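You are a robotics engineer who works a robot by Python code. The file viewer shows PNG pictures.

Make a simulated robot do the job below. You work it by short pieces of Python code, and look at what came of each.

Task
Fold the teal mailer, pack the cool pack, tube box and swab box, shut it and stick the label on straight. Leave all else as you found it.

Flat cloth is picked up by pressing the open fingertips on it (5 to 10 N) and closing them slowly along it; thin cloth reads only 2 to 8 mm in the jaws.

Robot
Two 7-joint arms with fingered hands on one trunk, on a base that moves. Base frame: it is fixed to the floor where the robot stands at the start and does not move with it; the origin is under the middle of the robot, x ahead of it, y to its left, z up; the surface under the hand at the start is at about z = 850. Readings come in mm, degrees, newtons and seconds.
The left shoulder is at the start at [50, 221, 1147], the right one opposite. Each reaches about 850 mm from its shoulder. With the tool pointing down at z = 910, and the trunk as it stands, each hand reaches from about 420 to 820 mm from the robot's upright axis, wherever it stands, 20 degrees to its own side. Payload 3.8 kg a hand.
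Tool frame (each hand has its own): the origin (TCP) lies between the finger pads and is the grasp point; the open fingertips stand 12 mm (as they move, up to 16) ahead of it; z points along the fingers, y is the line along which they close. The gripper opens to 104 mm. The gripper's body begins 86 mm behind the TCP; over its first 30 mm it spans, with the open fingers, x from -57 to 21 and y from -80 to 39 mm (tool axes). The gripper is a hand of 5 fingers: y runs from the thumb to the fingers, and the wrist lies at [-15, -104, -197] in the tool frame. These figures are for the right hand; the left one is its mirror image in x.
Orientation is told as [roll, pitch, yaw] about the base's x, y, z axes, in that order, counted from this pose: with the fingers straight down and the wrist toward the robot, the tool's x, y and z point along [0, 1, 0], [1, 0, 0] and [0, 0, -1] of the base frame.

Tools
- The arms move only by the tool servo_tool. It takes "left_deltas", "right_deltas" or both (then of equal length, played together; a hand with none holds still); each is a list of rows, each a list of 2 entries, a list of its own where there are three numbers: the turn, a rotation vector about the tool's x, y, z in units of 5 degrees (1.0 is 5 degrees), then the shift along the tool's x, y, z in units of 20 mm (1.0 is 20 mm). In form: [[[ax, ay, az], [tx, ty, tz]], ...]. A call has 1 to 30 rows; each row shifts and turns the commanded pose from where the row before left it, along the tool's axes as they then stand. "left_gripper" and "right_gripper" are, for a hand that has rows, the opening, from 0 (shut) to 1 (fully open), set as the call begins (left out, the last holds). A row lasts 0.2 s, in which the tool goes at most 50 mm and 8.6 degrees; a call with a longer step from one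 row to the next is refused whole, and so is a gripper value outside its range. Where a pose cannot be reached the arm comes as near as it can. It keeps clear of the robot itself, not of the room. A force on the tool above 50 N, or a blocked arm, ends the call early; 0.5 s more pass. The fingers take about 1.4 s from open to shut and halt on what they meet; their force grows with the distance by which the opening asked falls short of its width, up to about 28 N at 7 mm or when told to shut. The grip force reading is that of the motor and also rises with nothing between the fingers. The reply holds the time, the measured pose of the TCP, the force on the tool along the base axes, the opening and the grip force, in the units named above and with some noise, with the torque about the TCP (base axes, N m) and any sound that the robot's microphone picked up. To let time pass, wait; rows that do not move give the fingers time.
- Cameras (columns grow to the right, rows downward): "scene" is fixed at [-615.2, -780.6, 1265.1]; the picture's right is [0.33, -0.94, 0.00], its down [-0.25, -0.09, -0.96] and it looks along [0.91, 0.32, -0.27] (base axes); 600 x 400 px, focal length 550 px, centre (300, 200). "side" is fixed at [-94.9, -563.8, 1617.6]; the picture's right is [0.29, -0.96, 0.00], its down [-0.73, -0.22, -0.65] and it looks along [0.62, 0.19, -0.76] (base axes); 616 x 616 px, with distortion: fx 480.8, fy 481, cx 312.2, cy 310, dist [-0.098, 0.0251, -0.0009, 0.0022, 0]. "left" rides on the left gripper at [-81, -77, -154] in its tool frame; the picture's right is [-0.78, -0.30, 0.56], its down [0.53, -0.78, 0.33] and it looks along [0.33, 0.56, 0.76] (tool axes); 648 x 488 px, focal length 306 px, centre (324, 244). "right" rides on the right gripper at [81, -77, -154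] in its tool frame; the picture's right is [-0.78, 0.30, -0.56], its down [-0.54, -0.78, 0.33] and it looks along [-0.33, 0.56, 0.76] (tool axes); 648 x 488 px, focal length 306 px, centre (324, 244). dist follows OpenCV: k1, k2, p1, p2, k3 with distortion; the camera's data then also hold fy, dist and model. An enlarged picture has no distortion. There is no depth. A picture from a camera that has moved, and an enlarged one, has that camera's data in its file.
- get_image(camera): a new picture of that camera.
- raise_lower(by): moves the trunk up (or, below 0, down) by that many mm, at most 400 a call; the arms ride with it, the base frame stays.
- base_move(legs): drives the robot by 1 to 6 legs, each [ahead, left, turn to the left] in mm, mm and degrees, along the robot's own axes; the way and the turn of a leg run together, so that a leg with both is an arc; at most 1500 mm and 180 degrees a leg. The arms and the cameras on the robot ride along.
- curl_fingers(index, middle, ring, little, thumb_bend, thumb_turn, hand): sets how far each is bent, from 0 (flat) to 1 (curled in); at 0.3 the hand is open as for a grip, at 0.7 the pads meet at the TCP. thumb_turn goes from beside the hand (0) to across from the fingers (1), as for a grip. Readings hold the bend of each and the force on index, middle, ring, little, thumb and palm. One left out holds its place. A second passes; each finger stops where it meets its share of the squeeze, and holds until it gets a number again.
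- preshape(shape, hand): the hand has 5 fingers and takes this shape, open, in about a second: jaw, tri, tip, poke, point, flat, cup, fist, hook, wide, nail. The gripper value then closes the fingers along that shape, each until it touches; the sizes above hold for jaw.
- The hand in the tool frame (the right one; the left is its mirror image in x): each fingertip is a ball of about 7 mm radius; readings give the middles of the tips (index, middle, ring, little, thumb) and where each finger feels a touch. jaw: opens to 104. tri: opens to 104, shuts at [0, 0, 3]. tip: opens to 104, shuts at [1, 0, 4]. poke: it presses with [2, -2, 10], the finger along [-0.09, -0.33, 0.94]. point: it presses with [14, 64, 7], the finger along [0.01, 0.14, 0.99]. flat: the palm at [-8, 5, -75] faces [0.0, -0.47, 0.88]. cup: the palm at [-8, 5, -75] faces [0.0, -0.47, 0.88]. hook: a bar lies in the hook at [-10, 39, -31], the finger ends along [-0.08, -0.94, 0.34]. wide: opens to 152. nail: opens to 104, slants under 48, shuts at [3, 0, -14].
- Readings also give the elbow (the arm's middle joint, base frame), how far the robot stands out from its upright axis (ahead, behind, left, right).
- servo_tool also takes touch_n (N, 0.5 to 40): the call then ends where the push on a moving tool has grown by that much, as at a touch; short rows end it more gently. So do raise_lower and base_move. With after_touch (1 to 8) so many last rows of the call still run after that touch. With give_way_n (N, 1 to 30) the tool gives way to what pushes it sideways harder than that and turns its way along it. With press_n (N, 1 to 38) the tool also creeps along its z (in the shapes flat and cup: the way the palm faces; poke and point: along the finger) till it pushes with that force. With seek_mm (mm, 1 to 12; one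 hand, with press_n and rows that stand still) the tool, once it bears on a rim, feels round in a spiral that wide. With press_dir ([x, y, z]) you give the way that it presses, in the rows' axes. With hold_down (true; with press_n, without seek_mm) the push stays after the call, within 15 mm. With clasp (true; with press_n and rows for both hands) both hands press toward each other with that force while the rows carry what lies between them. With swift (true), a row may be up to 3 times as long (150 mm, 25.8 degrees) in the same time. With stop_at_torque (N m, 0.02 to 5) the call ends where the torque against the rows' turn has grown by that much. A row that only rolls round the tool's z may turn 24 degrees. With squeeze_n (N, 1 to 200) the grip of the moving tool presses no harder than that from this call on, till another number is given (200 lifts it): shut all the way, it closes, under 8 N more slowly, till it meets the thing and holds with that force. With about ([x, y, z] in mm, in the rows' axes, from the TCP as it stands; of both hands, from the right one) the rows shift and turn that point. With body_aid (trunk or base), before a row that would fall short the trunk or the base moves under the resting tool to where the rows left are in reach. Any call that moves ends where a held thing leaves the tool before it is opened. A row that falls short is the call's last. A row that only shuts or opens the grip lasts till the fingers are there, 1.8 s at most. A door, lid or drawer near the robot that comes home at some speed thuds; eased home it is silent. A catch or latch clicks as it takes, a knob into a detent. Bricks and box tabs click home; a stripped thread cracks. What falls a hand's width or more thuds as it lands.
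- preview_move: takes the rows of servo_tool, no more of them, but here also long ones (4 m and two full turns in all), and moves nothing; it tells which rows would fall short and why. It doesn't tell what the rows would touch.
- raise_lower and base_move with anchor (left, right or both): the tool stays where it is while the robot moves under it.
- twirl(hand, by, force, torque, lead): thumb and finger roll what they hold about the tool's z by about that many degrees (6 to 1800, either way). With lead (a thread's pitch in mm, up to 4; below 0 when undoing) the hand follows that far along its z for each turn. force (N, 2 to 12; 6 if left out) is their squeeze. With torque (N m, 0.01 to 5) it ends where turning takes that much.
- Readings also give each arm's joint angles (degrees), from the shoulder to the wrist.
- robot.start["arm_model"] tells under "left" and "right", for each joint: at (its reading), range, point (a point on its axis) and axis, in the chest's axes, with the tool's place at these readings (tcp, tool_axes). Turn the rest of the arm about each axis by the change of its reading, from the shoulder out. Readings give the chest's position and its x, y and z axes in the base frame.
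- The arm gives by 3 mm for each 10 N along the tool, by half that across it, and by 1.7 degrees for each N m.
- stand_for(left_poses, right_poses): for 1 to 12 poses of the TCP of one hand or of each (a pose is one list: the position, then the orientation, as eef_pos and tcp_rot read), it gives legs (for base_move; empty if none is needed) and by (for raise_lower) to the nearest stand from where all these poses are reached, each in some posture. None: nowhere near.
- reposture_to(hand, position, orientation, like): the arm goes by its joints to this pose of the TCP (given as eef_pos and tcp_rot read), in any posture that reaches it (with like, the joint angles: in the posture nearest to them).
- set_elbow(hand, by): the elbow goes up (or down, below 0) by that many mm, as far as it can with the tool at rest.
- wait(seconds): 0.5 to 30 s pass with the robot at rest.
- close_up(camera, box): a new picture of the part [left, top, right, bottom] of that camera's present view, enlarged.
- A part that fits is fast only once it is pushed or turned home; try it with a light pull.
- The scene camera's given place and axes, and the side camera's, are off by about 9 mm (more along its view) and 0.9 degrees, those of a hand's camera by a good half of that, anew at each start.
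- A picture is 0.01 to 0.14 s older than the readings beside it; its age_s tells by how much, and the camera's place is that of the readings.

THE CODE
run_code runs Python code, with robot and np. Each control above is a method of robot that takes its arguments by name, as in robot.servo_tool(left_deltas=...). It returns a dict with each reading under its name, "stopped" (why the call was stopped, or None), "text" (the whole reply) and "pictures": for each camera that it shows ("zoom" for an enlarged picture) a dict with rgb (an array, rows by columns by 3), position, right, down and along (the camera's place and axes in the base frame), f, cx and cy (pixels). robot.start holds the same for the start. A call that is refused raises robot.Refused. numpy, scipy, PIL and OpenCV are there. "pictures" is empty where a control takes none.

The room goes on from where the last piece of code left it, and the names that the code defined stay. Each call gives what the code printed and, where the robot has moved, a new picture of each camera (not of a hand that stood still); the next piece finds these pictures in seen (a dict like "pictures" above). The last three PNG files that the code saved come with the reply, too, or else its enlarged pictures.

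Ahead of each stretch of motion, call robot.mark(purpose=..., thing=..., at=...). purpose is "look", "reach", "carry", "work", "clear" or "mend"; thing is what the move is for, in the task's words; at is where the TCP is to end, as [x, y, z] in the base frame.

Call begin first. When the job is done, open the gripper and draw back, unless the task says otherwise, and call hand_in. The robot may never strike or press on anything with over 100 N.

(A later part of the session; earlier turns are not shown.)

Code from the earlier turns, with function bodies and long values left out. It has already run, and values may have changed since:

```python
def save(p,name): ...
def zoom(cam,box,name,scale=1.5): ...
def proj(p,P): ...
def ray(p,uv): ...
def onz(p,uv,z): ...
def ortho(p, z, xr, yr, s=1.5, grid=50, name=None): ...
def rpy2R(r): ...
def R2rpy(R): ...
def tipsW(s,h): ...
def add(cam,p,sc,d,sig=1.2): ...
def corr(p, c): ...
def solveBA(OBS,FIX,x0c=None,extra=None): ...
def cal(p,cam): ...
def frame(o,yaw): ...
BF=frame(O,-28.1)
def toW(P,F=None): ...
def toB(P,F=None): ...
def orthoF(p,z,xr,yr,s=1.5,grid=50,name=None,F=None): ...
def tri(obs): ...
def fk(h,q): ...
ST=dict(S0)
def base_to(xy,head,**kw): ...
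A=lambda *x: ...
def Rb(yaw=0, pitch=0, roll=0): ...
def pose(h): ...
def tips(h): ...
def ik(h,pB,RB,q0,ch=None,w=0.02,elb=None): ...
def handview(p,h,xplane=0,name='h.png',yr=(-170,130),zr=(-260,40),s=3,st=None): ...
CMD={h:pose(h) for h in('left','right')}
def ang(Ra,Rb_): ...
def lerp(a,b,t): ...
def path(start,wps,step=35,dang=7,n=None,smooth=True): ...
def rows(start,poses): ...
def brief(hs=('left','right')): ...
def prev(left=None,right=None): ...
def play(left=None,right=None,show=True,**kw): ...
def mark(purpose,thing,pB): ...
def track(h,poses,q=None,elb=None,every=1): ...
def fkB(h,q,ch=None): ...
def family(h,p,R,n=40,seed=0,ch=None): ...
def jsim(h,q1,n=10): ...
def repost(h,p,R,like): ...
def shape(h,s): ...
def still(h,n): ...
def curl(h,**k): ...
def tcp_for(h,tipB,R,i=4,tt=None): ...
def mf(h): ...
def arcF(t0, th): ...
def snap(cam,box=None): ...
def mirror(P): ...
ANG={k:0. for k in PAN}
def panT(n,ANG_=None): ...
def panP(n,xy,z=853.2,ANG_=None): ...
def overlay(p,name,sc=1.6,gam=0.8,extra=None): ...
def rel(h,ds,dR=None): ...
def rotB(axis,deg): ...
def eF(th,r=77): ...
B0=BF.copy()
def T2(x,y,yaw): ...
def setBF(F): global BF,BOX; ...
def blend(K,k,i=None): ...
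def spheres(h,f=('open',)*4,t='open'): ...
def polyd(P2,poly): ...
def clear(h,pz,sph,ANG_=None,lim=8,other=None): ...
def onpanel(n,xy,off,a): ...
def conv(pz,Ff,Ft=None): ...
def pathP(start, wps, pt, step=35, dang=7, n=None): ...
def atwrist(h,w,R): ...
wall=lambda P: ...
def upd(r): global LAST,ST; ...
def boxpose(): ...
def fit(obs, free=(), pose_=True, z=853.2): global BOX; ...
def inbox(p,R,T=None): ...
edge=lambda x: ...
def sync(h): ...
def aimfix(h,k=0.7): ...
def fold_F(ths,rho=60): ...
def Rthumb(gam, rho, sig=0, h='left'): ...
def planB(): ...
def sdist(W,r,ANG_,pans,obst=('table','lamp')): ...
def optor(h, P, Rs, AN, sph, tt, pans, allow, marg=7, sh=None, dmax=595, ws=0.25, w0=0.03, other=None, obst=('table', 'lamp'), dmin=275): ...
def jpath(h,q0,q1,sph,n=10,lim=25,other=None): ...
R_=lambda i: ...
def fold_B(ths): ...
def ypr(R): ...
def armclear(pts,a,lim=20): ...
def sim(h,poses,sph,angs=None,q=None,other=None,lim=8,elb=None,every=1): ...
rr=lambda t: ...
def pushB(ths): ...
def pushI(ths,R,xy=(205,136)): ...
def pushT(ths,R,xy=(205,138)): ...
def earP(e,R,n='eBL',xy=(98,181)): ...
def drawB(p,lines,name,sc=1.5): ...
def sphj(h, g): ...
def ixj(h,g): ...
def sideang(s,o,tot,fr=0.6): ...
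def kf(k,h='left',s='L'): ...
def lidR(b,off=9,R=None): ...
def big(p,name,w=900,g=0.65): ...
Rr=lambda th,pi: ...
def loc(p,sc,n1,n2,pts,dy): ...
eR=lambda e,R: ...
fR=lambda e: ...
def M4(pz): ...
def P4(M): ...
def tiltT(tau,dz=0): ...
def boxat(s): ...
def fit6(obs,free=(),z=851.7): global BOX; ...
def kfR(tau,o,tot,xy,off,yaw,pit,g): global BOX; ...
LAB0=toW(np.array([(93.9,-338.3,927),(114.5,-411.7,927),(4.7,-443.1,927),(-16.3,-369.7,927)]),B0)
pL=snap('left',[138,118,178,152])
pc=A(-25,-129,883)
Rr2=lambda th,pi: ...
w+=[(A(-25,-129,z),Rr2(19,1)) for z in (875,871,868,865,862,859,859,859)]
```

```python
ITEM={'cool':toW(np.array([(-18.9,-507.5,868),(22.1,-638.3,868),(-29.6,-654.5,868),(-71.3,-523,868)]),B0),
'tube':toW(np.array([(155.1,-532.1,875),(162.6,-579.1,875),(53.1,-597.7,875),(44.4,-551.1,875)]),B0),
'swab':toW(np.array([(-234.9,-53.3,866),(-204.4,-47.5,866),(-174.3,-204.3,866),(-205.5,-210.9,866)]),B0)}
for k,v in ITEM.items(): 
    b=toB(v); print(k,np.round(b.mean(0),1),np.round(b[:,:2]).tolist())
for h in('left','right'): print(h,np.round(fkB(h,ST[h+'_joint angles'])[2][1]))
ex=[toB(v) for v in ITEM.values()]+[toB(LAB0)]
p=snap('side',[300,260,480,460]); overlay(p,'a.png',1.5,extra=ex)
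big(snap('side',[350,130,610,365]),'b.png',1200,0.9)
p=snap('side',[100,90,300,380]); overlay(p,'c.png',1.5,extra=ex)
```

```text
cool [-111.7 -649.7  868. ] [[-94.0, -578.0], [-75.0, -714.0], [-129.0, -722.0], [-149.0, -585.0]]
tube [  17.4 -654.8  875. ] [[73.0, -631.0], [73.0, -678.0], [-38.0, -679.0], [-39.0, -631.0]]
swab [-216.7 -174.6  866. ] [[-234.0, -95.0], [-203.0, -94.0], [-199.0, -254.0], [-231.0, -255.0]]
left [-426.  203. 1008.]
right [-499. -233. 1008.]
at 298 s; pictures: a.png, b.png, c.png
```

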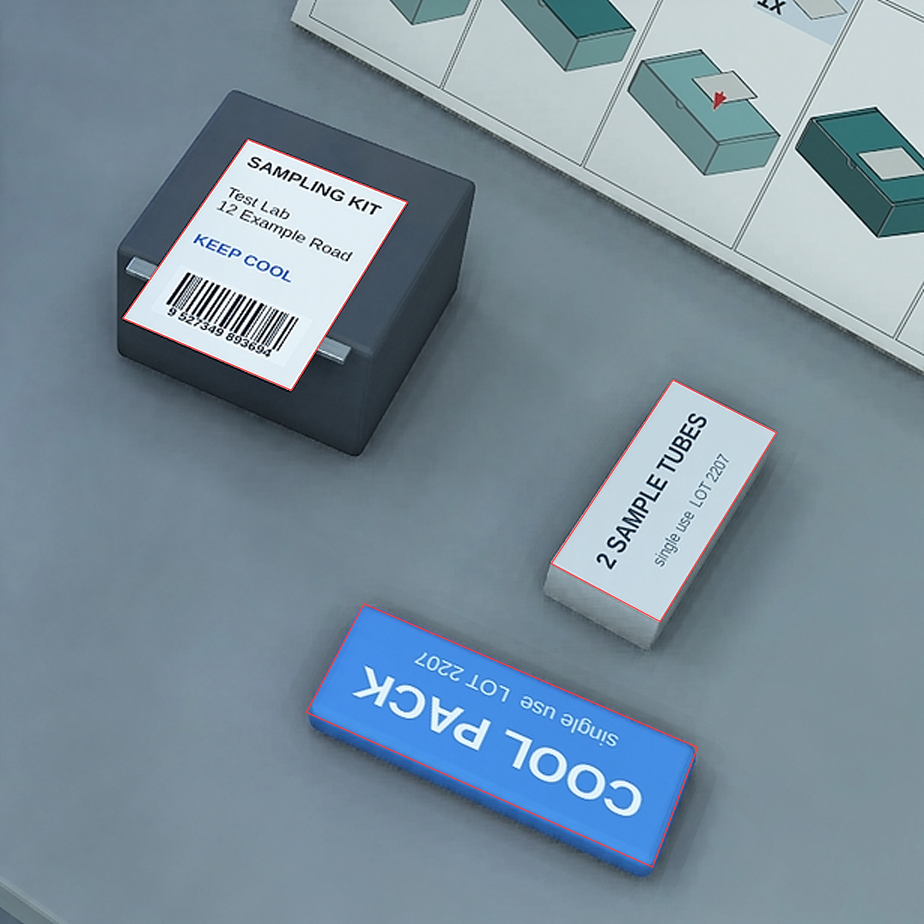

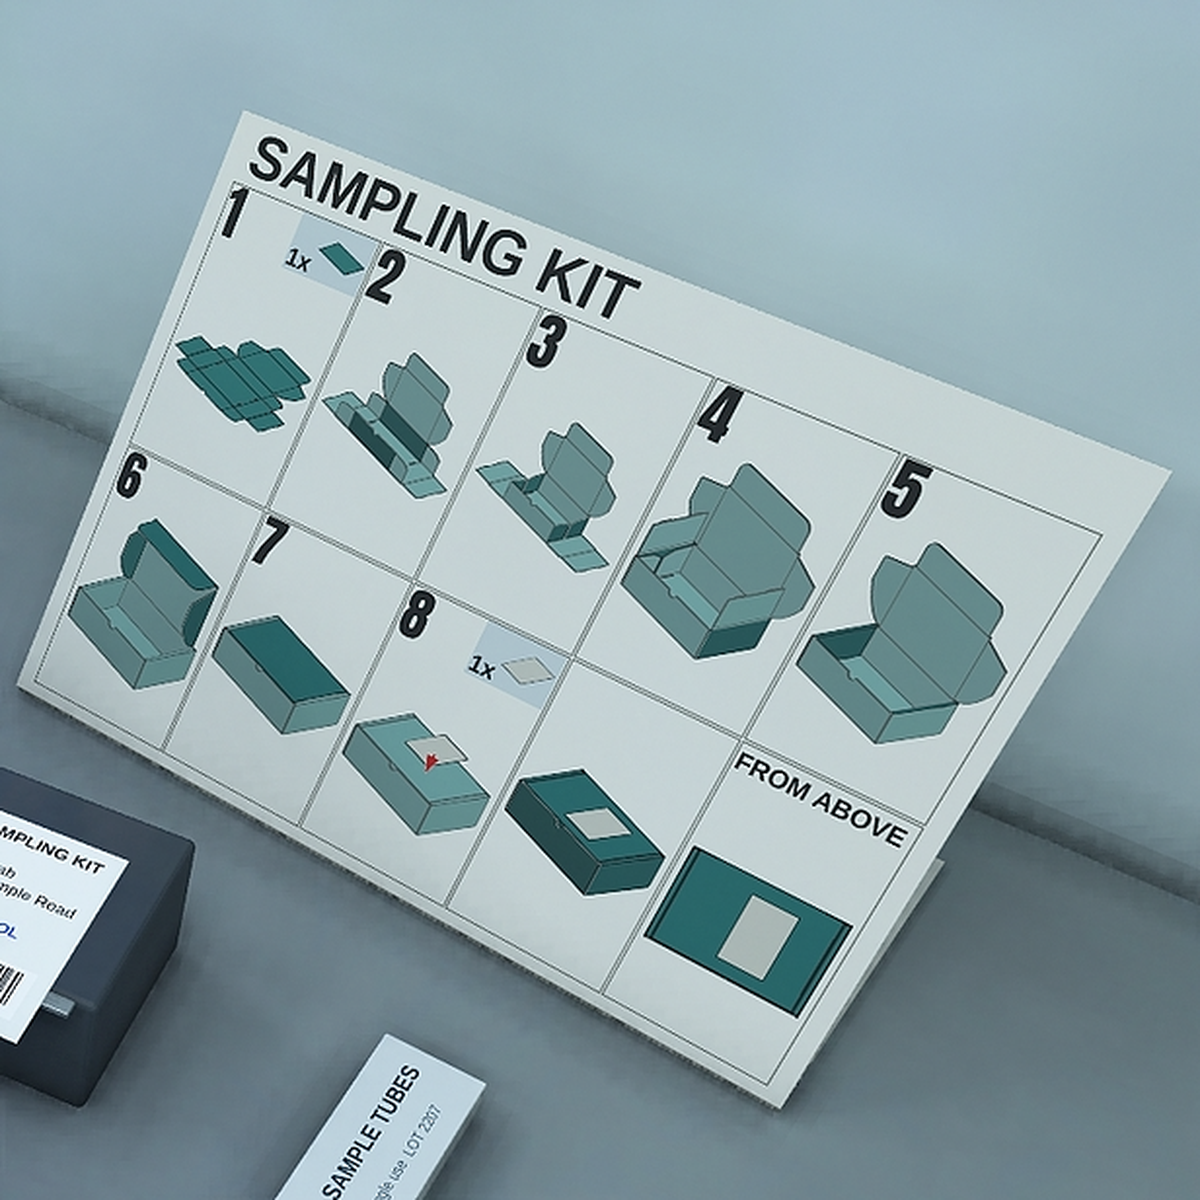

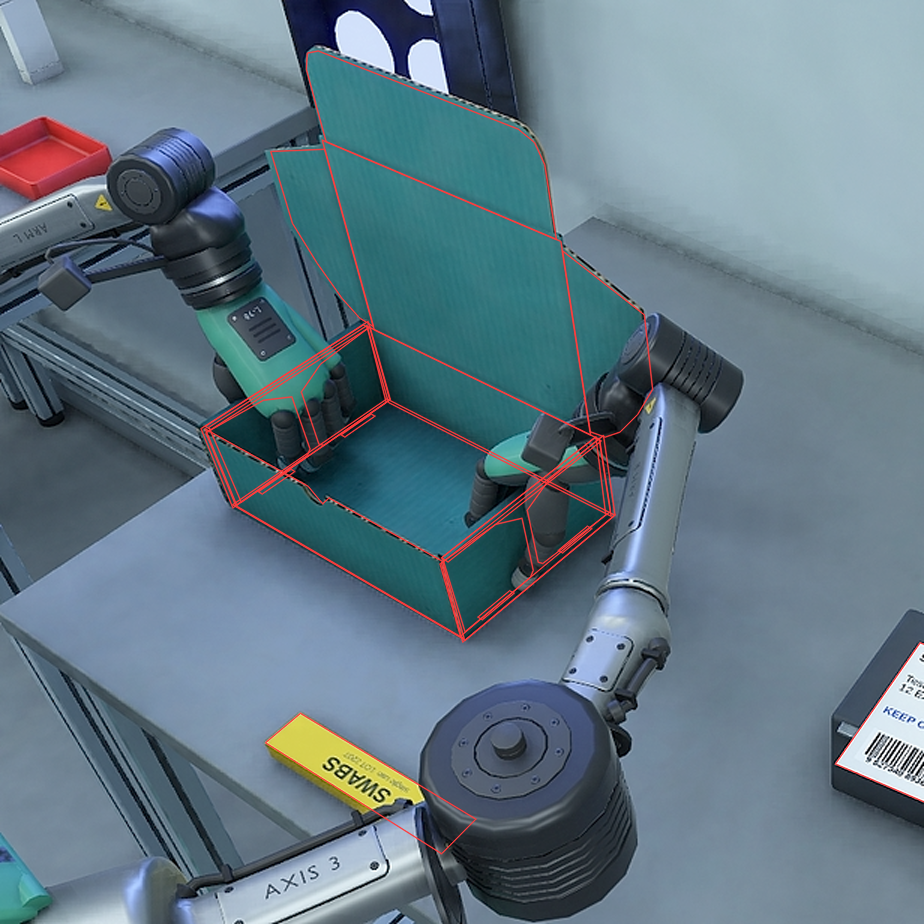

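```python
BOX=T2(1,1,0.5); 
p=snap('side',[100,90,300,380]); 
fit([(p,1.5,{('base',-82,-126.5,850.5):(464,640),('dL',289,183,851.7):(268,151),('eFR',-157,-123.5,851.7):(443,558),('eFL',-157,123.5,851.7):(204,430),('base',-82,126.5,850.5):(234,506),('lid',319,-115,851.7):(562,234),('base',82,-126.5,850.5):(613,516)})],free=('lid',))
setBF(BF@BOX); ANG.update(sideang('L',90,180)); ANG.update(sideang('R',90,180)); ANG.update({'eFL':90,'eBL':90,'eFR':90,'eBR':90,'F':90,'B':90}); ANG['lid']=0; brief()
g=0.5; sLh=sphj('left',g); IXl=ixj('left',g); oR_=(sphj('right',.12),pose('right'))
ds=[-6,12,30,48,66,84,100,114,127,138]
Rd=[Rb(y,-2,-48) for y in np.interp(ds,[0,138],[-12,-24])]
dP=lambda e,R: tcp_for('left',onpanel('dL',(217,168),9,{'dL':e}),R,tt=IXl)
w=[dP(e,R) for e,R in zip(ds,Rd)]
preL=(w[0][0]+A(-4,42,4),Rd[0])
L1=(A(-42,140,962),Rb(-85,18,0))
ql=sim('left',path(pose('left'),[(A(-36,124,915),Rb(-89,2,0)),L1],step=30),sLh,lim=6)
qt,e,pts=ik('left',preL[0],preL[1],np.array([110,55,-85,95,115,-45,40.]),elb=1060); print(np.round(qt),e,np.round(pts[3]))
jpath('left',ql,qt,sLh,n=10,lim=40)
sim('left',w,sLh,[{'dL':max(e,0)} for e in ds],q=qt,other=oR_)
```

```text
box [1.7 2.7 0.5] {'lid': np.float64(-0.5)} res px [ 3. -1.  1. -2. -1.  3. -1.  0. -2. -0. -1.  2.  1. -2.]
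left p [-34.4 120.2 866.4] ypr [-92.3 -14.6  -0.4] err [-1.4  3.1  4.4] 0.6 F [-0.6  3.5  6.3] w 4.9 ff [26.6, 7.0, 2.7, 0.0, 30.3, 0.0]
   q [89.5, 57.9, -54.5, 106.9, -80.6, 93.2, 145.9] elbow [-213.9  404.6  966.4]
right p [ -24.7 -132.   869. ] ypr [89.6  1.4 16.7] err [ 3.2 -0.5 10. ] 2.4 F [ 0.5 -6.3 24.6] w 13.2 ff [0.7, 0.0, 1.3, 2.2, 9.7, 14.9]
   q [113.5, 26.4, -90.8, 66.9, -45.6, 85.5, 125.8] elbow [-248.8 -379.9 1029.7]
  > left_mean force: [1.23, 3.15, 6.77]
  > left_touch: [[-3.7, 6.4, 5.8], [9.0, 3.9, 4.3], [27.4, 2.1, 1.2], -, [-0.5, -6.1, 0.3]]
  > right_mean force: [-1.45, -6.62, 24.4]
  > right_touch: [[5.8, 12.9, 3.3], -, [-30.9, 17.5, 6.9], [-49.0, 14.5, -74.9], [1.0, 3.5, 1.5]]
  > right joints allow a turn about the tool's z of: [40.0, -40.0]
  > heard: click, click
0 [-35. 122. 886.] q [ 88  61 -51 107 -76  90 145] e0 el [-228  418  970]  
1 [-36. 123. 905.] q [ 87  64 -48 107 -70  86 143] e0 el [-240  429  972]  
2 [-37. 127. 924.] q [ 85  68 -45 108 -64  82 142] e0 el [-256  442  975]  
3 [-40. 134. 943.] q [ 82  73 -42 108 -58  77 139] e0 el [-275  455  981]  
4 [-42. 140. 962.] q [ 79  77 -39 108 -50  73 136] e0 el [-295  466  988]  
[ 150.   81. -119.   92.  133.  -58.   18.] 0.04669839400419863 [-316.  474. 1043.]
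0.0 tcp [-42. 140. 962.] wrist [ -41.  301. 1117.] elbow [-295.  466.  988.] i3~eFL+:40 i3~oL+:36 m3~oL+:35 r3~oL+:38 t2~oL-:40 i3~bL-:33 m3~bL-:32 r3~bL-:35 i3~iL-:34 m3~iL-:33 r3~iL-:37
0.1 tcp [ -32.   99. 1025.] wrist [ -34.  303. 1117.] elbow [-293.  466.  995.] 
0.2 tcp [  -6.   86. 1092.] wrist [ -28.  307. 1118.] elbow [-292.  466. 1003.] l3~tuck+:38
0.3 tcp [  38.   99. 1147.] wrist [ -23.  313. 1118.] elbow [-293.  466. 1010.] i3~tuck+:39 m2~tuck+:37 m3~tuck+:25 r2~tuck+:31 r3~tuck+:16 l2~tuck+:38 l3~tuck+:24 t2~tuck+:39
0.4 tcp [  91.  133. 1176.] wrist [ -18.  320. 1118.] elbow [-294.  467. 1016.] t1~tuck+:36 t2~tuck-:16
0.5 tcp [ 141.  176. 1171.] wrist [ -13.  329. 1118.] elbow [-296.  468. 1022.] 
0.6 tcp [ 175.  216. 1136.] wrist [ -10.  340. 1118.] elbow [-299.  469. 1028.] 
0.7 tcp [ 184.  241. 1084.] wrist [  -7.  352. 1118.] elbow [-303.  470. 1033.] 
0.8 tcp [ 165.  248. 1032.] wrist [  -5.  366. 1117.] elbow [-307.  471. 1037.] 
0.9 tcp [121. 238. 997.] wrist [  -4.  380. 1116.] elbow [-311.  473. 1040.] 
1.0 tcp [ 62. 222. 990.] wrist [  -4.  396. 1114.] elbow [-316.  474. 1043.] i2~dL-:33 i3~dL-:21 m3~dL-:37
0 [ 66. 180. 986.] q [ 149   78 -120   95  132  -53   22] e0 el [-303  468 1052] i3~dL-:6 
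1 [ 49. 183. 986.] q [ 150   81 -120   98  131  -54   23] e0 el [-314  474 1044] i2~dL-:6 i3~dL-:0 m3~dL-:7 
2 [ 33. 180. 986.] q [ 151   83 -119  101  130  -55   23] e0 el [-322  478 1038] i3~dL-:0 
3 [ 19. 173. 986.] q [ 151   85 -119  104  130  -56   24] e0 el [-327  480 1034] i3~dL-:0 
4 [  8. 161. 986.] q [ 152   85 -119  106  130  -56   24] e0 el [-328  480 1033] i3~dL-:0 
5 [  1. 147. 986.] q [ 151   84 -119  107  131  -55   25] e0 el [-325  479 1036] i3~dL-:1 
6 [ -0. 133. 986.] q [ 151   82 -119  108  132  -54   24] e0 el [-318  475 1042] i3~dL-:1 
7 [  2. 120. 986.] q [ 150   80 -119  107  133  -53   23] e0 el [-309  471 1049] i3~dL-:1 
8 [  6. 109. 986.] q [ 149   77 -119  105  135  -52   22] e0 el [-300  465 1056] i2~dL-:5 i3~dL-:1 m3~dL-:6 
9 [ 12. 101. 986.] q [ 148   75 -118  104  137  -51   21] e0 el [-291  459 1062] m1~lid+:5 m2~lid+:5 r1~lid+:7 r2~lid+:8 i1~dL-:3 i2~dL-:3 i3~dL-:1 m1~dL-:1 m2~dL-:1 m3~dL-:4 r1~dL-:7 r2~dL-:7
at 298 s; pictures: 351_zoom.png
```

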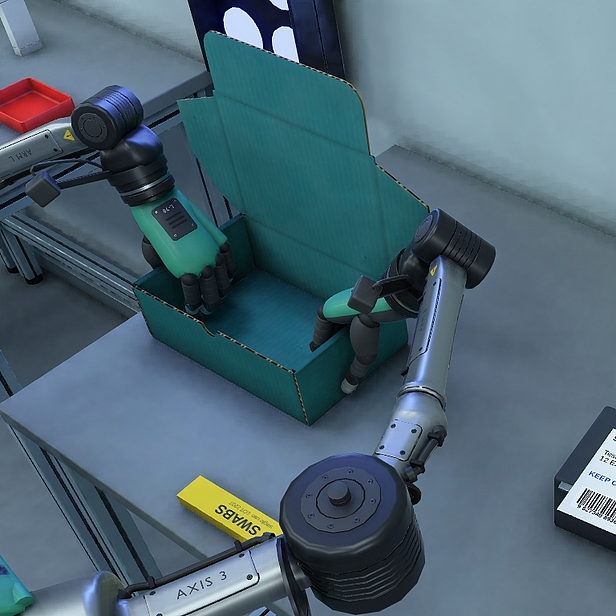

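```python
ds=[-6,12,30,48,66,84,100,114,127,138]
P=[onpanel('dL',(217,168),9,{'dL':e}) for e in ds]; AN=[{'dL':max(e,0)} for e in ds]
Rd=[Rb(y,pi,-52) for y,pi in zip(np.interp(ds,[0,138],[-10,-22]),np.interp(ds,[0,138],[2,14]))]
w=optor('left',P,Rd,AN,sLh,IXl,['dL','lid','B','oL','iL','bL','tuck'],{('i3','dL'):-1,('m3','dL'):1,('i2','dL'):3,('m2','dL'):3,('r3','dL'):3},marg=9,obst=('table','lamp'),ws=0.15)
for z in w: print(np.round(ypr(z[1])),end=' ')
preL=(w[0][0]+A(-4,42,4),w[0][1])
for M in ((A(-45,175,972),Rb(-58,44,0)),(A(-40,190,975),Rb(-48,48,-5))):
    pl1=path(pose('left'),[(A(-36,124,915),Rb(-89,2,0)),(A(-40,135,952),Rb(-82,16,0)),M],step=30)
    ql=sim('left',pl1,sLh,lim=6,every=3)
    qt,e,pts=ik('left',preL[0],preL[1],np.array([110,65,-85,95,105,-45,40.]),elb=1000); print(np.round(qt),e,np.round(pts[3]))
    jpath('left',ql,qt,sLh,n=10,lim=40)
sim('left',w,sLh,AN,q=qt,other=oR_)
```

```text
[-15.   7. -52.] [-15.   7. -52.] [-15.   7. -52.] [-16.   8. -52.] [-16.   8. -52.] [-17.   9. -52.] [-17.   9. -52.] [-17.   9. -52.] [-18.  10. -52.] [-18.  10. -52.] 0 [-35. 122. 886.] q [ 88  61 -51 107 -75  89 145] e0 el [-228  418  970]  
3 [-39. 132. 941.] q [ 82  74 -42 110 -59  75 141] e0 el [-279  458  982]  
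6 [-42. 152. 961.] q [ 76  96 -46 119 -36  49 128] e0 el [-371  492 1030]  
9 [-45. 175. 972.] q [ 90 111 -69 128  -9  30 104] e0 el [-446  495 1043]  
[ 98.  85. -67.  93. 137. -55.   8.] 0.01338210817079629 [-323.  479. 1010.]
0.0 tcp [-45. 175. 972.] wrist [-145.  363. 1041.] elbow [-446.  495. 1043.] 
0.1 tcp [   1.  192. 1011.] wrist [-130.  370. 1046.] elbow [-434.  496. 1038.] r3~dL+:39
0.2 tcp [  44.  220. 1037.] wrist [-116.  376. 1050.] elbow [-422.  497. 1033.] i3~dL+:25 m3~dL+:29
0.3 tcp [  80.  253. 1046.] wrist [-102.  382. 1054.] elbow [-409.  497. 1029.] 
0.4 tcp [ 109.  282. 1040.] wrist [ -88.  388. 1058.] elbow [-397.  496. 1025.] 
0.5 tcp [ 126.  302. 1021.] wrist [ -74.  393. 1062.] elbow [-384.  495. 1022.] 
0.6 tcp [133. 308. 998.] wrist [ -60.  398. 1066.] elbow [-372.  493. 1019.] 
0.7 tcp [128. 299. 976.] wrist [ -47.  402. 1070.] elbow [-360.  490. 1016.] 
0.8 tcp [114. 278. 964.] wrist [ -34.  406. 1074.] elbow [-347.  487. 1014.] 
0.9 tcp [ 91. 251. 966.] wrist [ -21.  409. 1077.] elbow [-335.  484. 1011.] 
1.0 tcp [ 63. 223. 984.] wrist [  -8.  412. 1081.] elbow [-323.  479. 1010.] i2~dL-:34 i3~dL-:21 m3~dL-:36
0 [-35. 122. 885.] q [ 88  61 -51 107 -76  90 145] e0 el [-227  417  970]  
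3 [-38. 130. 936.] q [ 82  72 -43 109 -61  77 142] e0 el [-273  454  980]  
6 [-40. 150. 958.] q [ 76  92 -43 117 -41  54 132] e0 el [-354  489 1020]  
9 [-40. 174. 968.] q [ 84 108 -61 125 -17  34 113] e0 el [-428  495 1048]  
11 [-40. 190. 975.] q [ 96 114 -77 131  -3  25 100] e0 el [-465  494 1034]  
[ 98.  85. -67.  93. 137. -55.   8.] 0.01338210817079629 [-323.  479. 1010.]
0.0 tcp [-40. 190. 975.] wrist [-160.  371. 1028.] elbow [-465.  494. 1034.] 
0.1 tcp [   5.  212. 1006.] wrist [-144.  378. 1034.] elbow [-451.  496. 1031.] 
0.2 tcp [  45.  242. 1024.] wrist [-128.  384. 1039.] elbow [-436.  497. 1029.] 
0.3 tcp [  78.  272. 1029.] wrist [-112.  389. 1045.] elbow [-422.  497. 1026.] 
0.4 tcp [ 103.  297. 1020.] wrist [ -96.  394. 1051.] elbow [-408.  497. 1024.] 
0.5 tcp [ 119.  311. 1003.] wrist [ -81.  398. 1056.] elbow [-393.  496. 1021.] 
0.6 tcp [124. 313. 983.] wrist [ -66.  402. 1062.] elbow [-379.  494. 1019.] 
0.7 tcp [120. 301. 967.] wrist [ -51.  405. 1067.] elbow [-364.  491. 1016.] 
0.8 tcp [107. 279. 959.] wrist [ -36.  408. 1072.] elbow [-350.  488. 1014.] 
0.9 tcp [ 88. 251. 964.] wrist [ -22.  410. 1077.] elbow [-336.  484. 1012.] 
1.0 tcp [ 63. 223. 984.] wrist [  -8.  412. 1081.] elbow [-323.  479. 1010.] i2~dL-:34 i3~dL-:21 m3~dL-:36
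0 [ 67. 181. 980.] q [ 98  82 -68  96 132 -50  13] e0 el [-309  474 1007] i2~dL-:8 i3~dL-:6 
1 [ 50. 183. 980.] q [ 98  86 -68 100 133 -49  13] e0 el [-325  480 1010] i2~dL-:5 i3~dL-:0 
2 [ 34. 180. 980.] q [ 97  88 -68 104 134 -48  13] e0 el [-338  485 1012] i3~dL-:0 
3 [ 19. 172. 980.] q [ 97  91 -68 108 135 -46  14] e0 el [-349  488 1014] i3~dL-:0 
4 [  8. 160. 980.] q [ 97  92 -68 112 134 -44  15] e0 el [-354  489 1015] i3~dL-:0 
5 [  1. 145. 979.] q [ 97  91 -68 114 133 -42  17] e0 el [-353  489 1015] i3~dL-:1 
6 [ -1. 130. 979.] q [ 97  90 -68 115 131 -40  19] e0 el [-347  487 1014] i3~dL-:1 
7 [  1. 117. 979.] q [ 97  88 -68 116 129 -39  20] e0 el [-339  485 1012] i3~dL-:1 m3~dL-:7 
8 [  6. 106. 979.] q [ 97  86 -68 115 127 -39  22] e0 el [-328  481 1010] i3~dL-:1 m3~dL-:4 
9 [ 11.  98. 978.] q [ 98  84 -68 114 125 -38  23] e0 el [-319  478 1008] i2~dL-:7 i3~dL-:1 m2~dL-:6 m3~dL-:2 r3~dL-:5
at 298 s; pictures: none, as the robot has not moved
```

```python
M=(A(-48,186,972),Rb(-54,45,-2))
c0=CMD['left']
pl1=[(c0[0]+A(0,1,3),c0[1])]+path((c0[0]+A(0,1,3),c0[1]),[(A(-36,124,915),Rb(-89,0,0)),(A(-40,134,953),Rb(-82,15,0)),M],step=30)
mark('reach','mailer left dust flap',preL[0])
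r=play(left=pl1,right=rel('right',[(0,-1,-2),(0,-2,-4)]),left_gripper=0.5,right_gripper=0.0,squeeze_n=200)
ql=np.array(ST['left_joint angles'])
jpath('left',ql,qt,sLh,n=10,lim=40)
p=snap('side',[100,90,300,380]); overlay(p,'c.png',1.5)
```

```text
left p [-46.9 186.  973.5] ypr [-54.1  44.9  -2.2] err [1.1 0.  1.5] 0.3 F [ 0.7 -0.1  0.2] w 51.5 ff [0.0, 0.1, 0.0, 0.1, 0.1, 0.1]
   q [86.6, 114.3, -66.9, 129.1, -2.1, 29.7, 99.6] elbow [-459.2  487.9 1055.2]
right p [ -24.2 -130.6  868.5] ypr [89.8  1.8 16.1] err [ 3.7  2.8 13.5] 3.1 F [ 1.1 -1.5 27.8] w 13.7 ff [13.1, 4.6, 6.3, 2.7, 25.4, 18.2]
   q [113.3, 26.8, -90.6, 67.3, -45.6, 85.0, 125.3] elbow [-251.6 -381.  1029.5]
  > right_touch: [[6.0, 14.8, 3.7], [-11.7, 14.6, 1.9], [-30.1, 15.9, 4.3], [-49.2, 14.1, -74.7], [2.4, 5.7, 1.1]]
  > left joints allow a turn about the tool's z of: [250.0, -40.0]
  > right joints allow a turn about the tool's z of: [40.0, -40.0]
0.0 tcp [-47. 187. 975.] wrist [-153.  373. 1040.] elbow [-460.  493. 1054.] 
0.1 tcp [  -0.  207. 1011.] wrist [-138.  380. 1044.] elbow [-447.  495. 1047.] 
0.2 tcp [  42.  236. 1033.] wrist [-123.  386. 1048.] elbow [-433.  496. 1041.] i3~dL+:39
0.3 tcp [  78.  268. 1040.] wrist [-108.  392. 1052.] elbow [-420.  497. 1035.] 
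0.4 tcp [ 105.  296. 1032.] wrist [ -94.  397. 1056.] elbow [-406.  497. 1030.] 
0.5 tcp [ 121.  313. 1014.] wrist [ -79.  401. 1060.] elbow [-392.  496. 1025.] 
0.6 tcp [128. 316. 992.] wrist [ -64.  405. 1064.] elbow [-378.  494. 1021.] 
0.7 tcp [124. 304. 973.] wrist [ -50.  408. 1068.] elbow [-364.  492. 1017.] 
0.8 tcp [111. 281. 962.] wrist [ -36.  410. 1072.] elbow [-350.  488. 1014.] 
0.9 tcp [ 90. 252. 965.] wrist [ -22.  412. 1076.] elbow [-336.  484. 1011.] 
1.0 tcp [ 63. 223. 984.] wrist [  -8.  412. 1080.] elbow [-322.  480. 1009.] i2~dL-:34 i3~dL-:22 m3~dL-:37
at 302 s; pictures: scene, left, side, c.png
```

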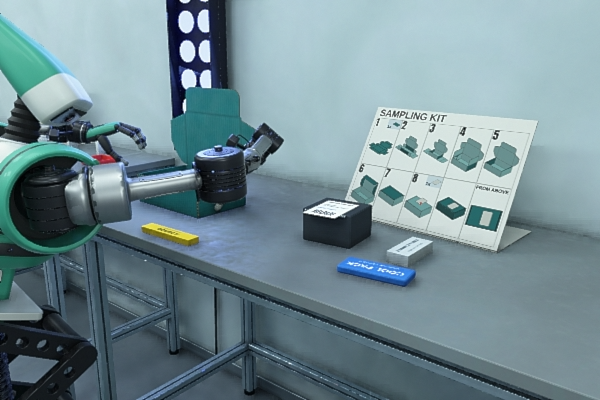

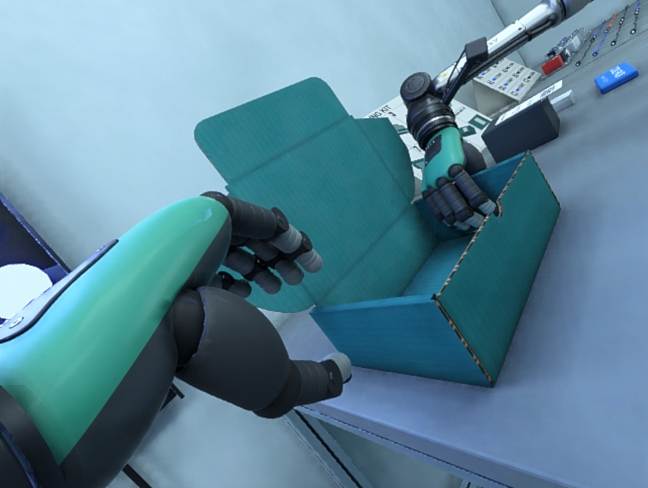

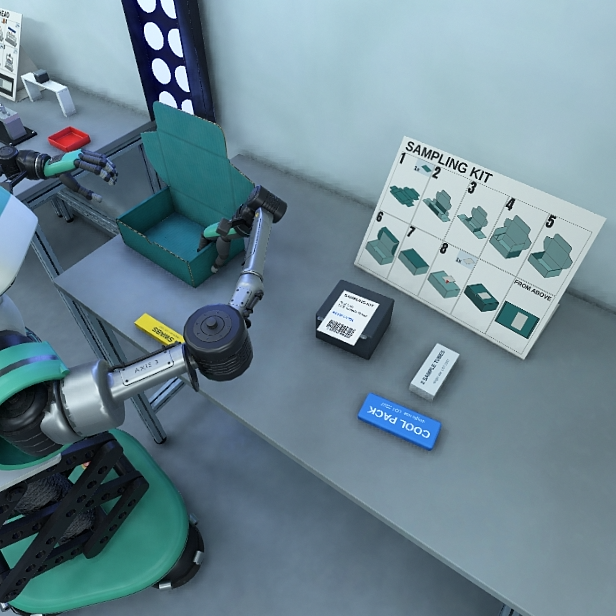

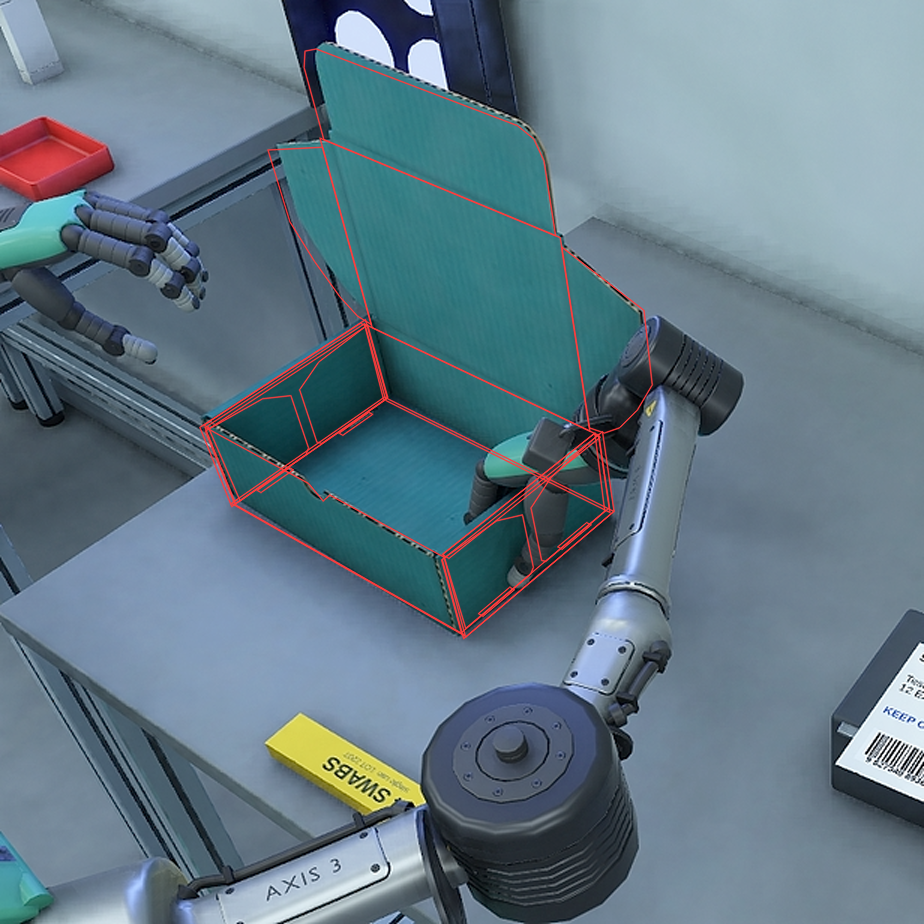

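```python
p2=snap('left')
fit([(p,1.5,{('base',-82,-126.5,850.5):(459,636),('dL',289,183,851.7):(277,145),('eFR',-157,-123.5,851.7):(439,555),('eFL',-157,123.5,851.7):(205,420),('lid',319,-115,851.7):(561,233),('base',82,-126.5,850.5):(610,512)}),
     (p2,1,{('base',-83,127.5,850.2):(492,387),('base',-83,-127.5,850.2):(561,207),('oL',-83.5,204.5,851):(434,297),('oL',83.5,204.5,851):(311,311)})])
overlay(p,'c.png',1.5); Rw=[z[1] for z in w]; setBF(BF@BOX)
w=[dP(e,R) for e,R in zip(ds,Rw)]; wb=[dP(e,Rw[-1]) for e in (122,104,88,76)]
preL=(w[0][0]+A(-4,42,4),w[0][1])
big(snap('side',[120,205,180,255]),'a.png',800,0.55)
r=repost('left',preL[0],preL[1],qt); sync('left'); brief(('left',))
```

```text
box [ 0.  0. -0.] {} res px [ 8.  3. -8.  4.  4.  5. -1. 10.  0.  3.  4.  2. 16.  4.  1.  2. 13.  3. -0.  5.]
left p [ 62.1 222.9 984.7] ypr [-14.4   6.7 -52. ] err [0. 0. 0.] 0.0 F [-0.1 -0.3  1.1] w 51.5 ff [0.0, 0.0, 0.0, 0.0, 0.0, 0.0]
   q [86.3, 84.6, -54.9, 92.9, 134.9, -55.1, 8.8] elbow [-321.9  477.5 1004.9]
  > right_touch: [[5.8, 14.8, 3.5], [-11.0, 15.0, 2.4], [-29.9, 16.5, 3.8], [-48.8, 15.6, -75.4], [2.3, 5.5, 0.8]]
at 305 s; pictures: scene, left, side, c.png, a.png
```

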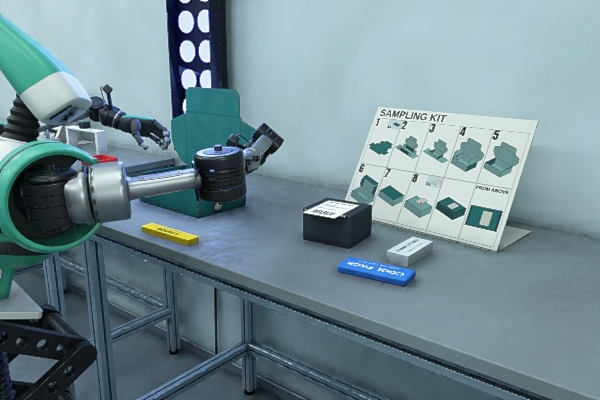

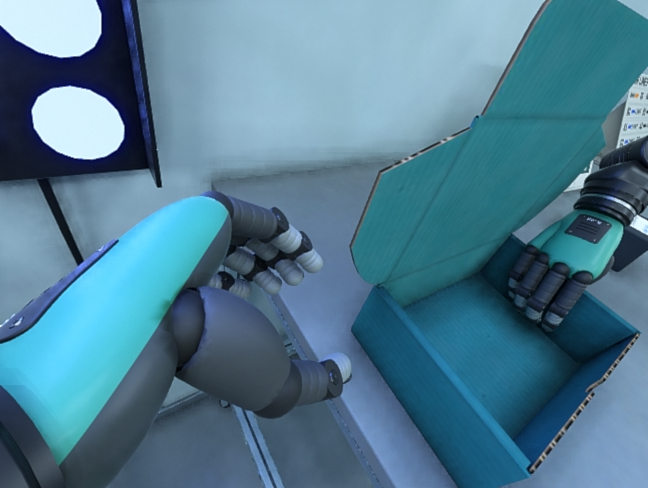

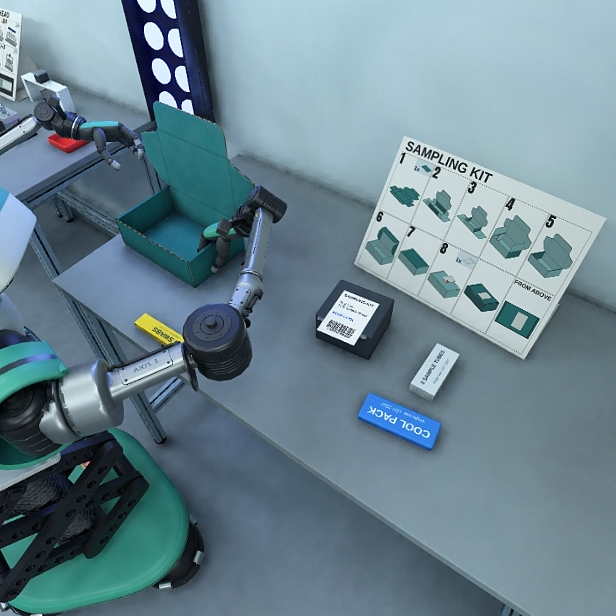

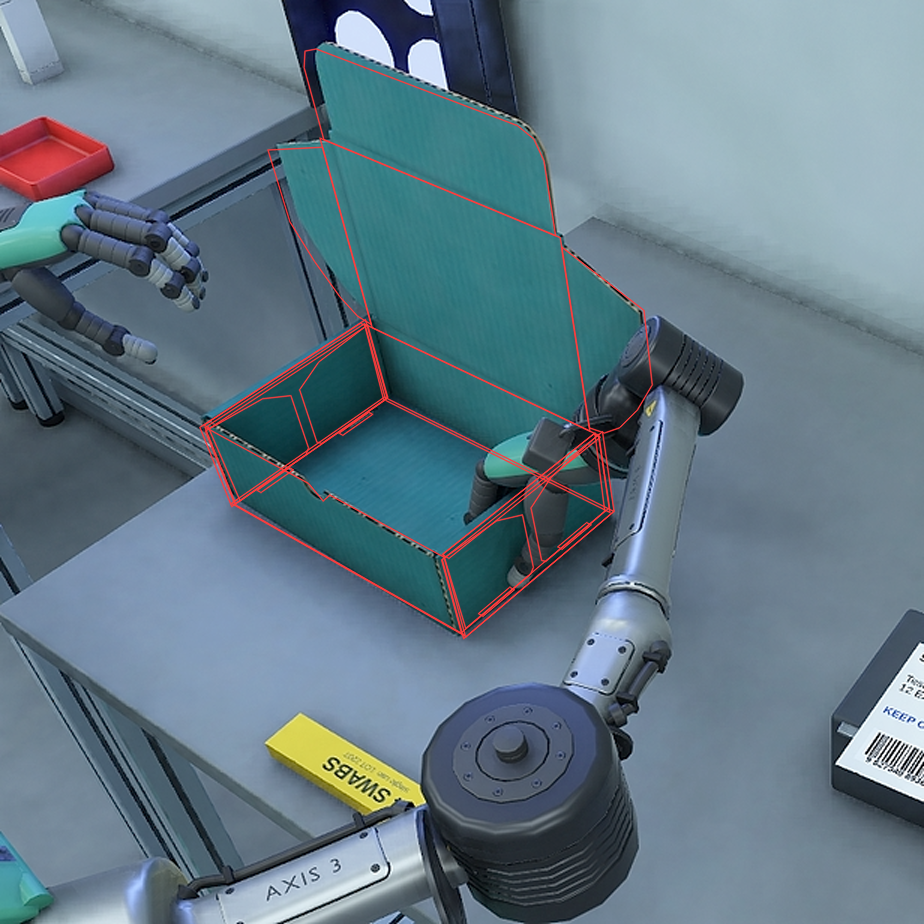

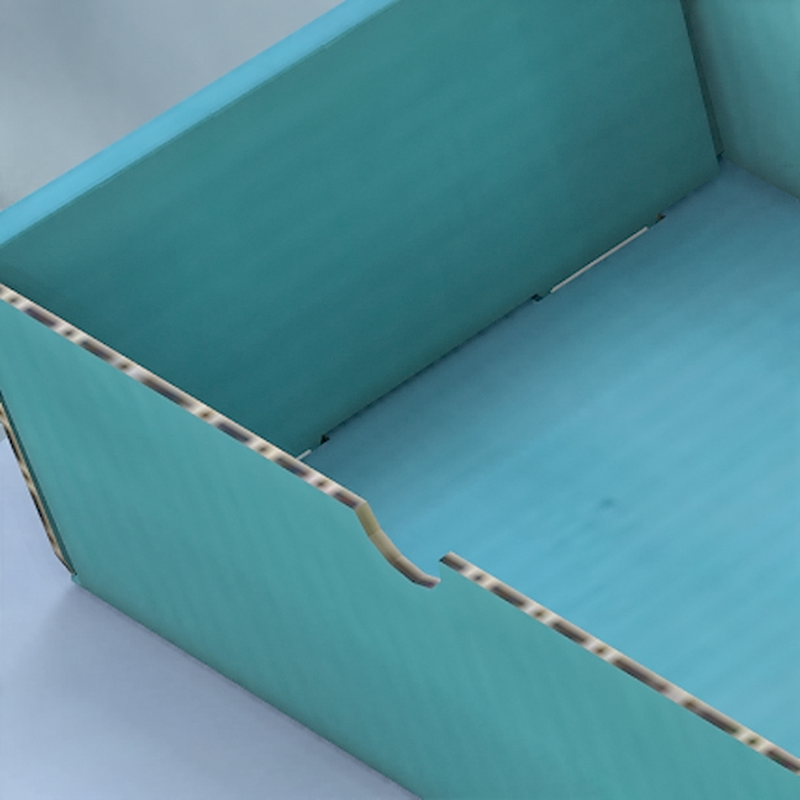

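```python
BOX=T2(1,0.5,-1)
p3=snap('left')
fit([(p,1.5,{('base',-82,-126.5,850.5):(459,636),('dL',289,183,851.7):(277,145),('eFR',-157,-123.5,851.7):(439,555),('eFL',-157,123.5,851.7):(205,420),('lid',319,-115,851.7):(561,233),('base',82,-126.5,850.5):(610,512)}),
     (p3,1,{('dL',289,183,851.7):(380,172),('dL',229,183,851.7):(351,246),('oL',-83.5,204.5,851):(529,473),('base',83,127.5,850.2):(352,330),('eFR',-157,-123.5,851.7):(638,334)})])
overlay(p3,'c.png',1.5); setBF(BF@BOX); BOX=np.eye(4)
w=[dP(e,R) for e,R in zip(ds,Rw)]; wb=[dP(e,Rw[-1]) for e in (122,104,88,76)]
pa=path(CMD['left'],[(w[0][0]+A(3,20,2),w[0][1]),(w[0][0]+A(2,2,0),w[0][1])],n=2)
print(np.round(CMD['left'][0]),np.round(w[0][0])); sim('left',pa,sLh,lim=10)
mark('work','mailer left dust flap',w[-1][0])
r=play(left=pa+w[1:]+[w[-1]]*6+wb); brief(('right',))
ANG['dL']=93
p=snap('side',[100,90,300,380]); overlay(p,'a.png',1.5)
p2=snap('left'); overlay(p2,'b.png',1.5)
```

```text
box [ 3.8  1.8 -1.9] {} res px [ 3.  1.  3. -1. -1.  3.  3.  2.  1.  4.  4.  2. -3.  1. -4.  3.  0.  6. -4.  1. -2.  0.]
[ 51. 223. 985.] [ 67. 181. 980.]
0 [ 66. 205. 983.] q [ 88  79 -55  90 132 -57   9] e0 el [-319  456  998] i3~dL-:10 
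1 [ 69. 183. 980.] q [ 88  78 -56  91 130 -55  12] e0 el [-311  453  995] i2~dL-:10 i3~dL-:8 
left p [  6.7 150.1 977.7] ypr [-18.1  10.  -52.1] err [ 2.5 -2.4 -0.8] 0.3 F [0.9 0.  0.3] w 52.7 ff [0.1, 0.1, 0.1, 0.0, 0.0, 0.1]
   q [80.1, 87.9, -51.8, 107.9, 137.0, -45.7, 8.6] elbow [-356.   471.1 1007.8]
  > right_touch: [[5.6, 16.0, 3.3], [-11.1, 14.7, 1.9], [-28.6, 15.1, 1.1], [-48.2, 14.6, -75.0], [2.3, 6.4, 1.1]]
  > left joints allow a turn about the tool's z of: [120.0, -160.0]
right p [ -24.4 -133.2  866.9] ypr [91.3  2.2 16.1] err [ 2.8  3.  11.9] 3.2 F [ 0.1  0.5 27.6] w 13.8 ff [14.3, 5.2, 5.6, 1.0, 22.3, 20.0]
   q [112.7, 26.9, -90.7, 67.5, -45.6, 84.3, 125.2] elbow [-241.7 -394.7 1030.6]
  > right_touch: [[5.6, 16.0, 3.3], [-11.1, 14.7, 1.9], [-28.6, 15.1, 1.1], [-48.2, 14.6, -75.0], [2.3, 6.4, 1.1]]
  > left joints allow a turn about the tool's z of: [120.0, -160.0]
at 310 s; pictures: scene, left, side, c.png, a.png, b.png
```

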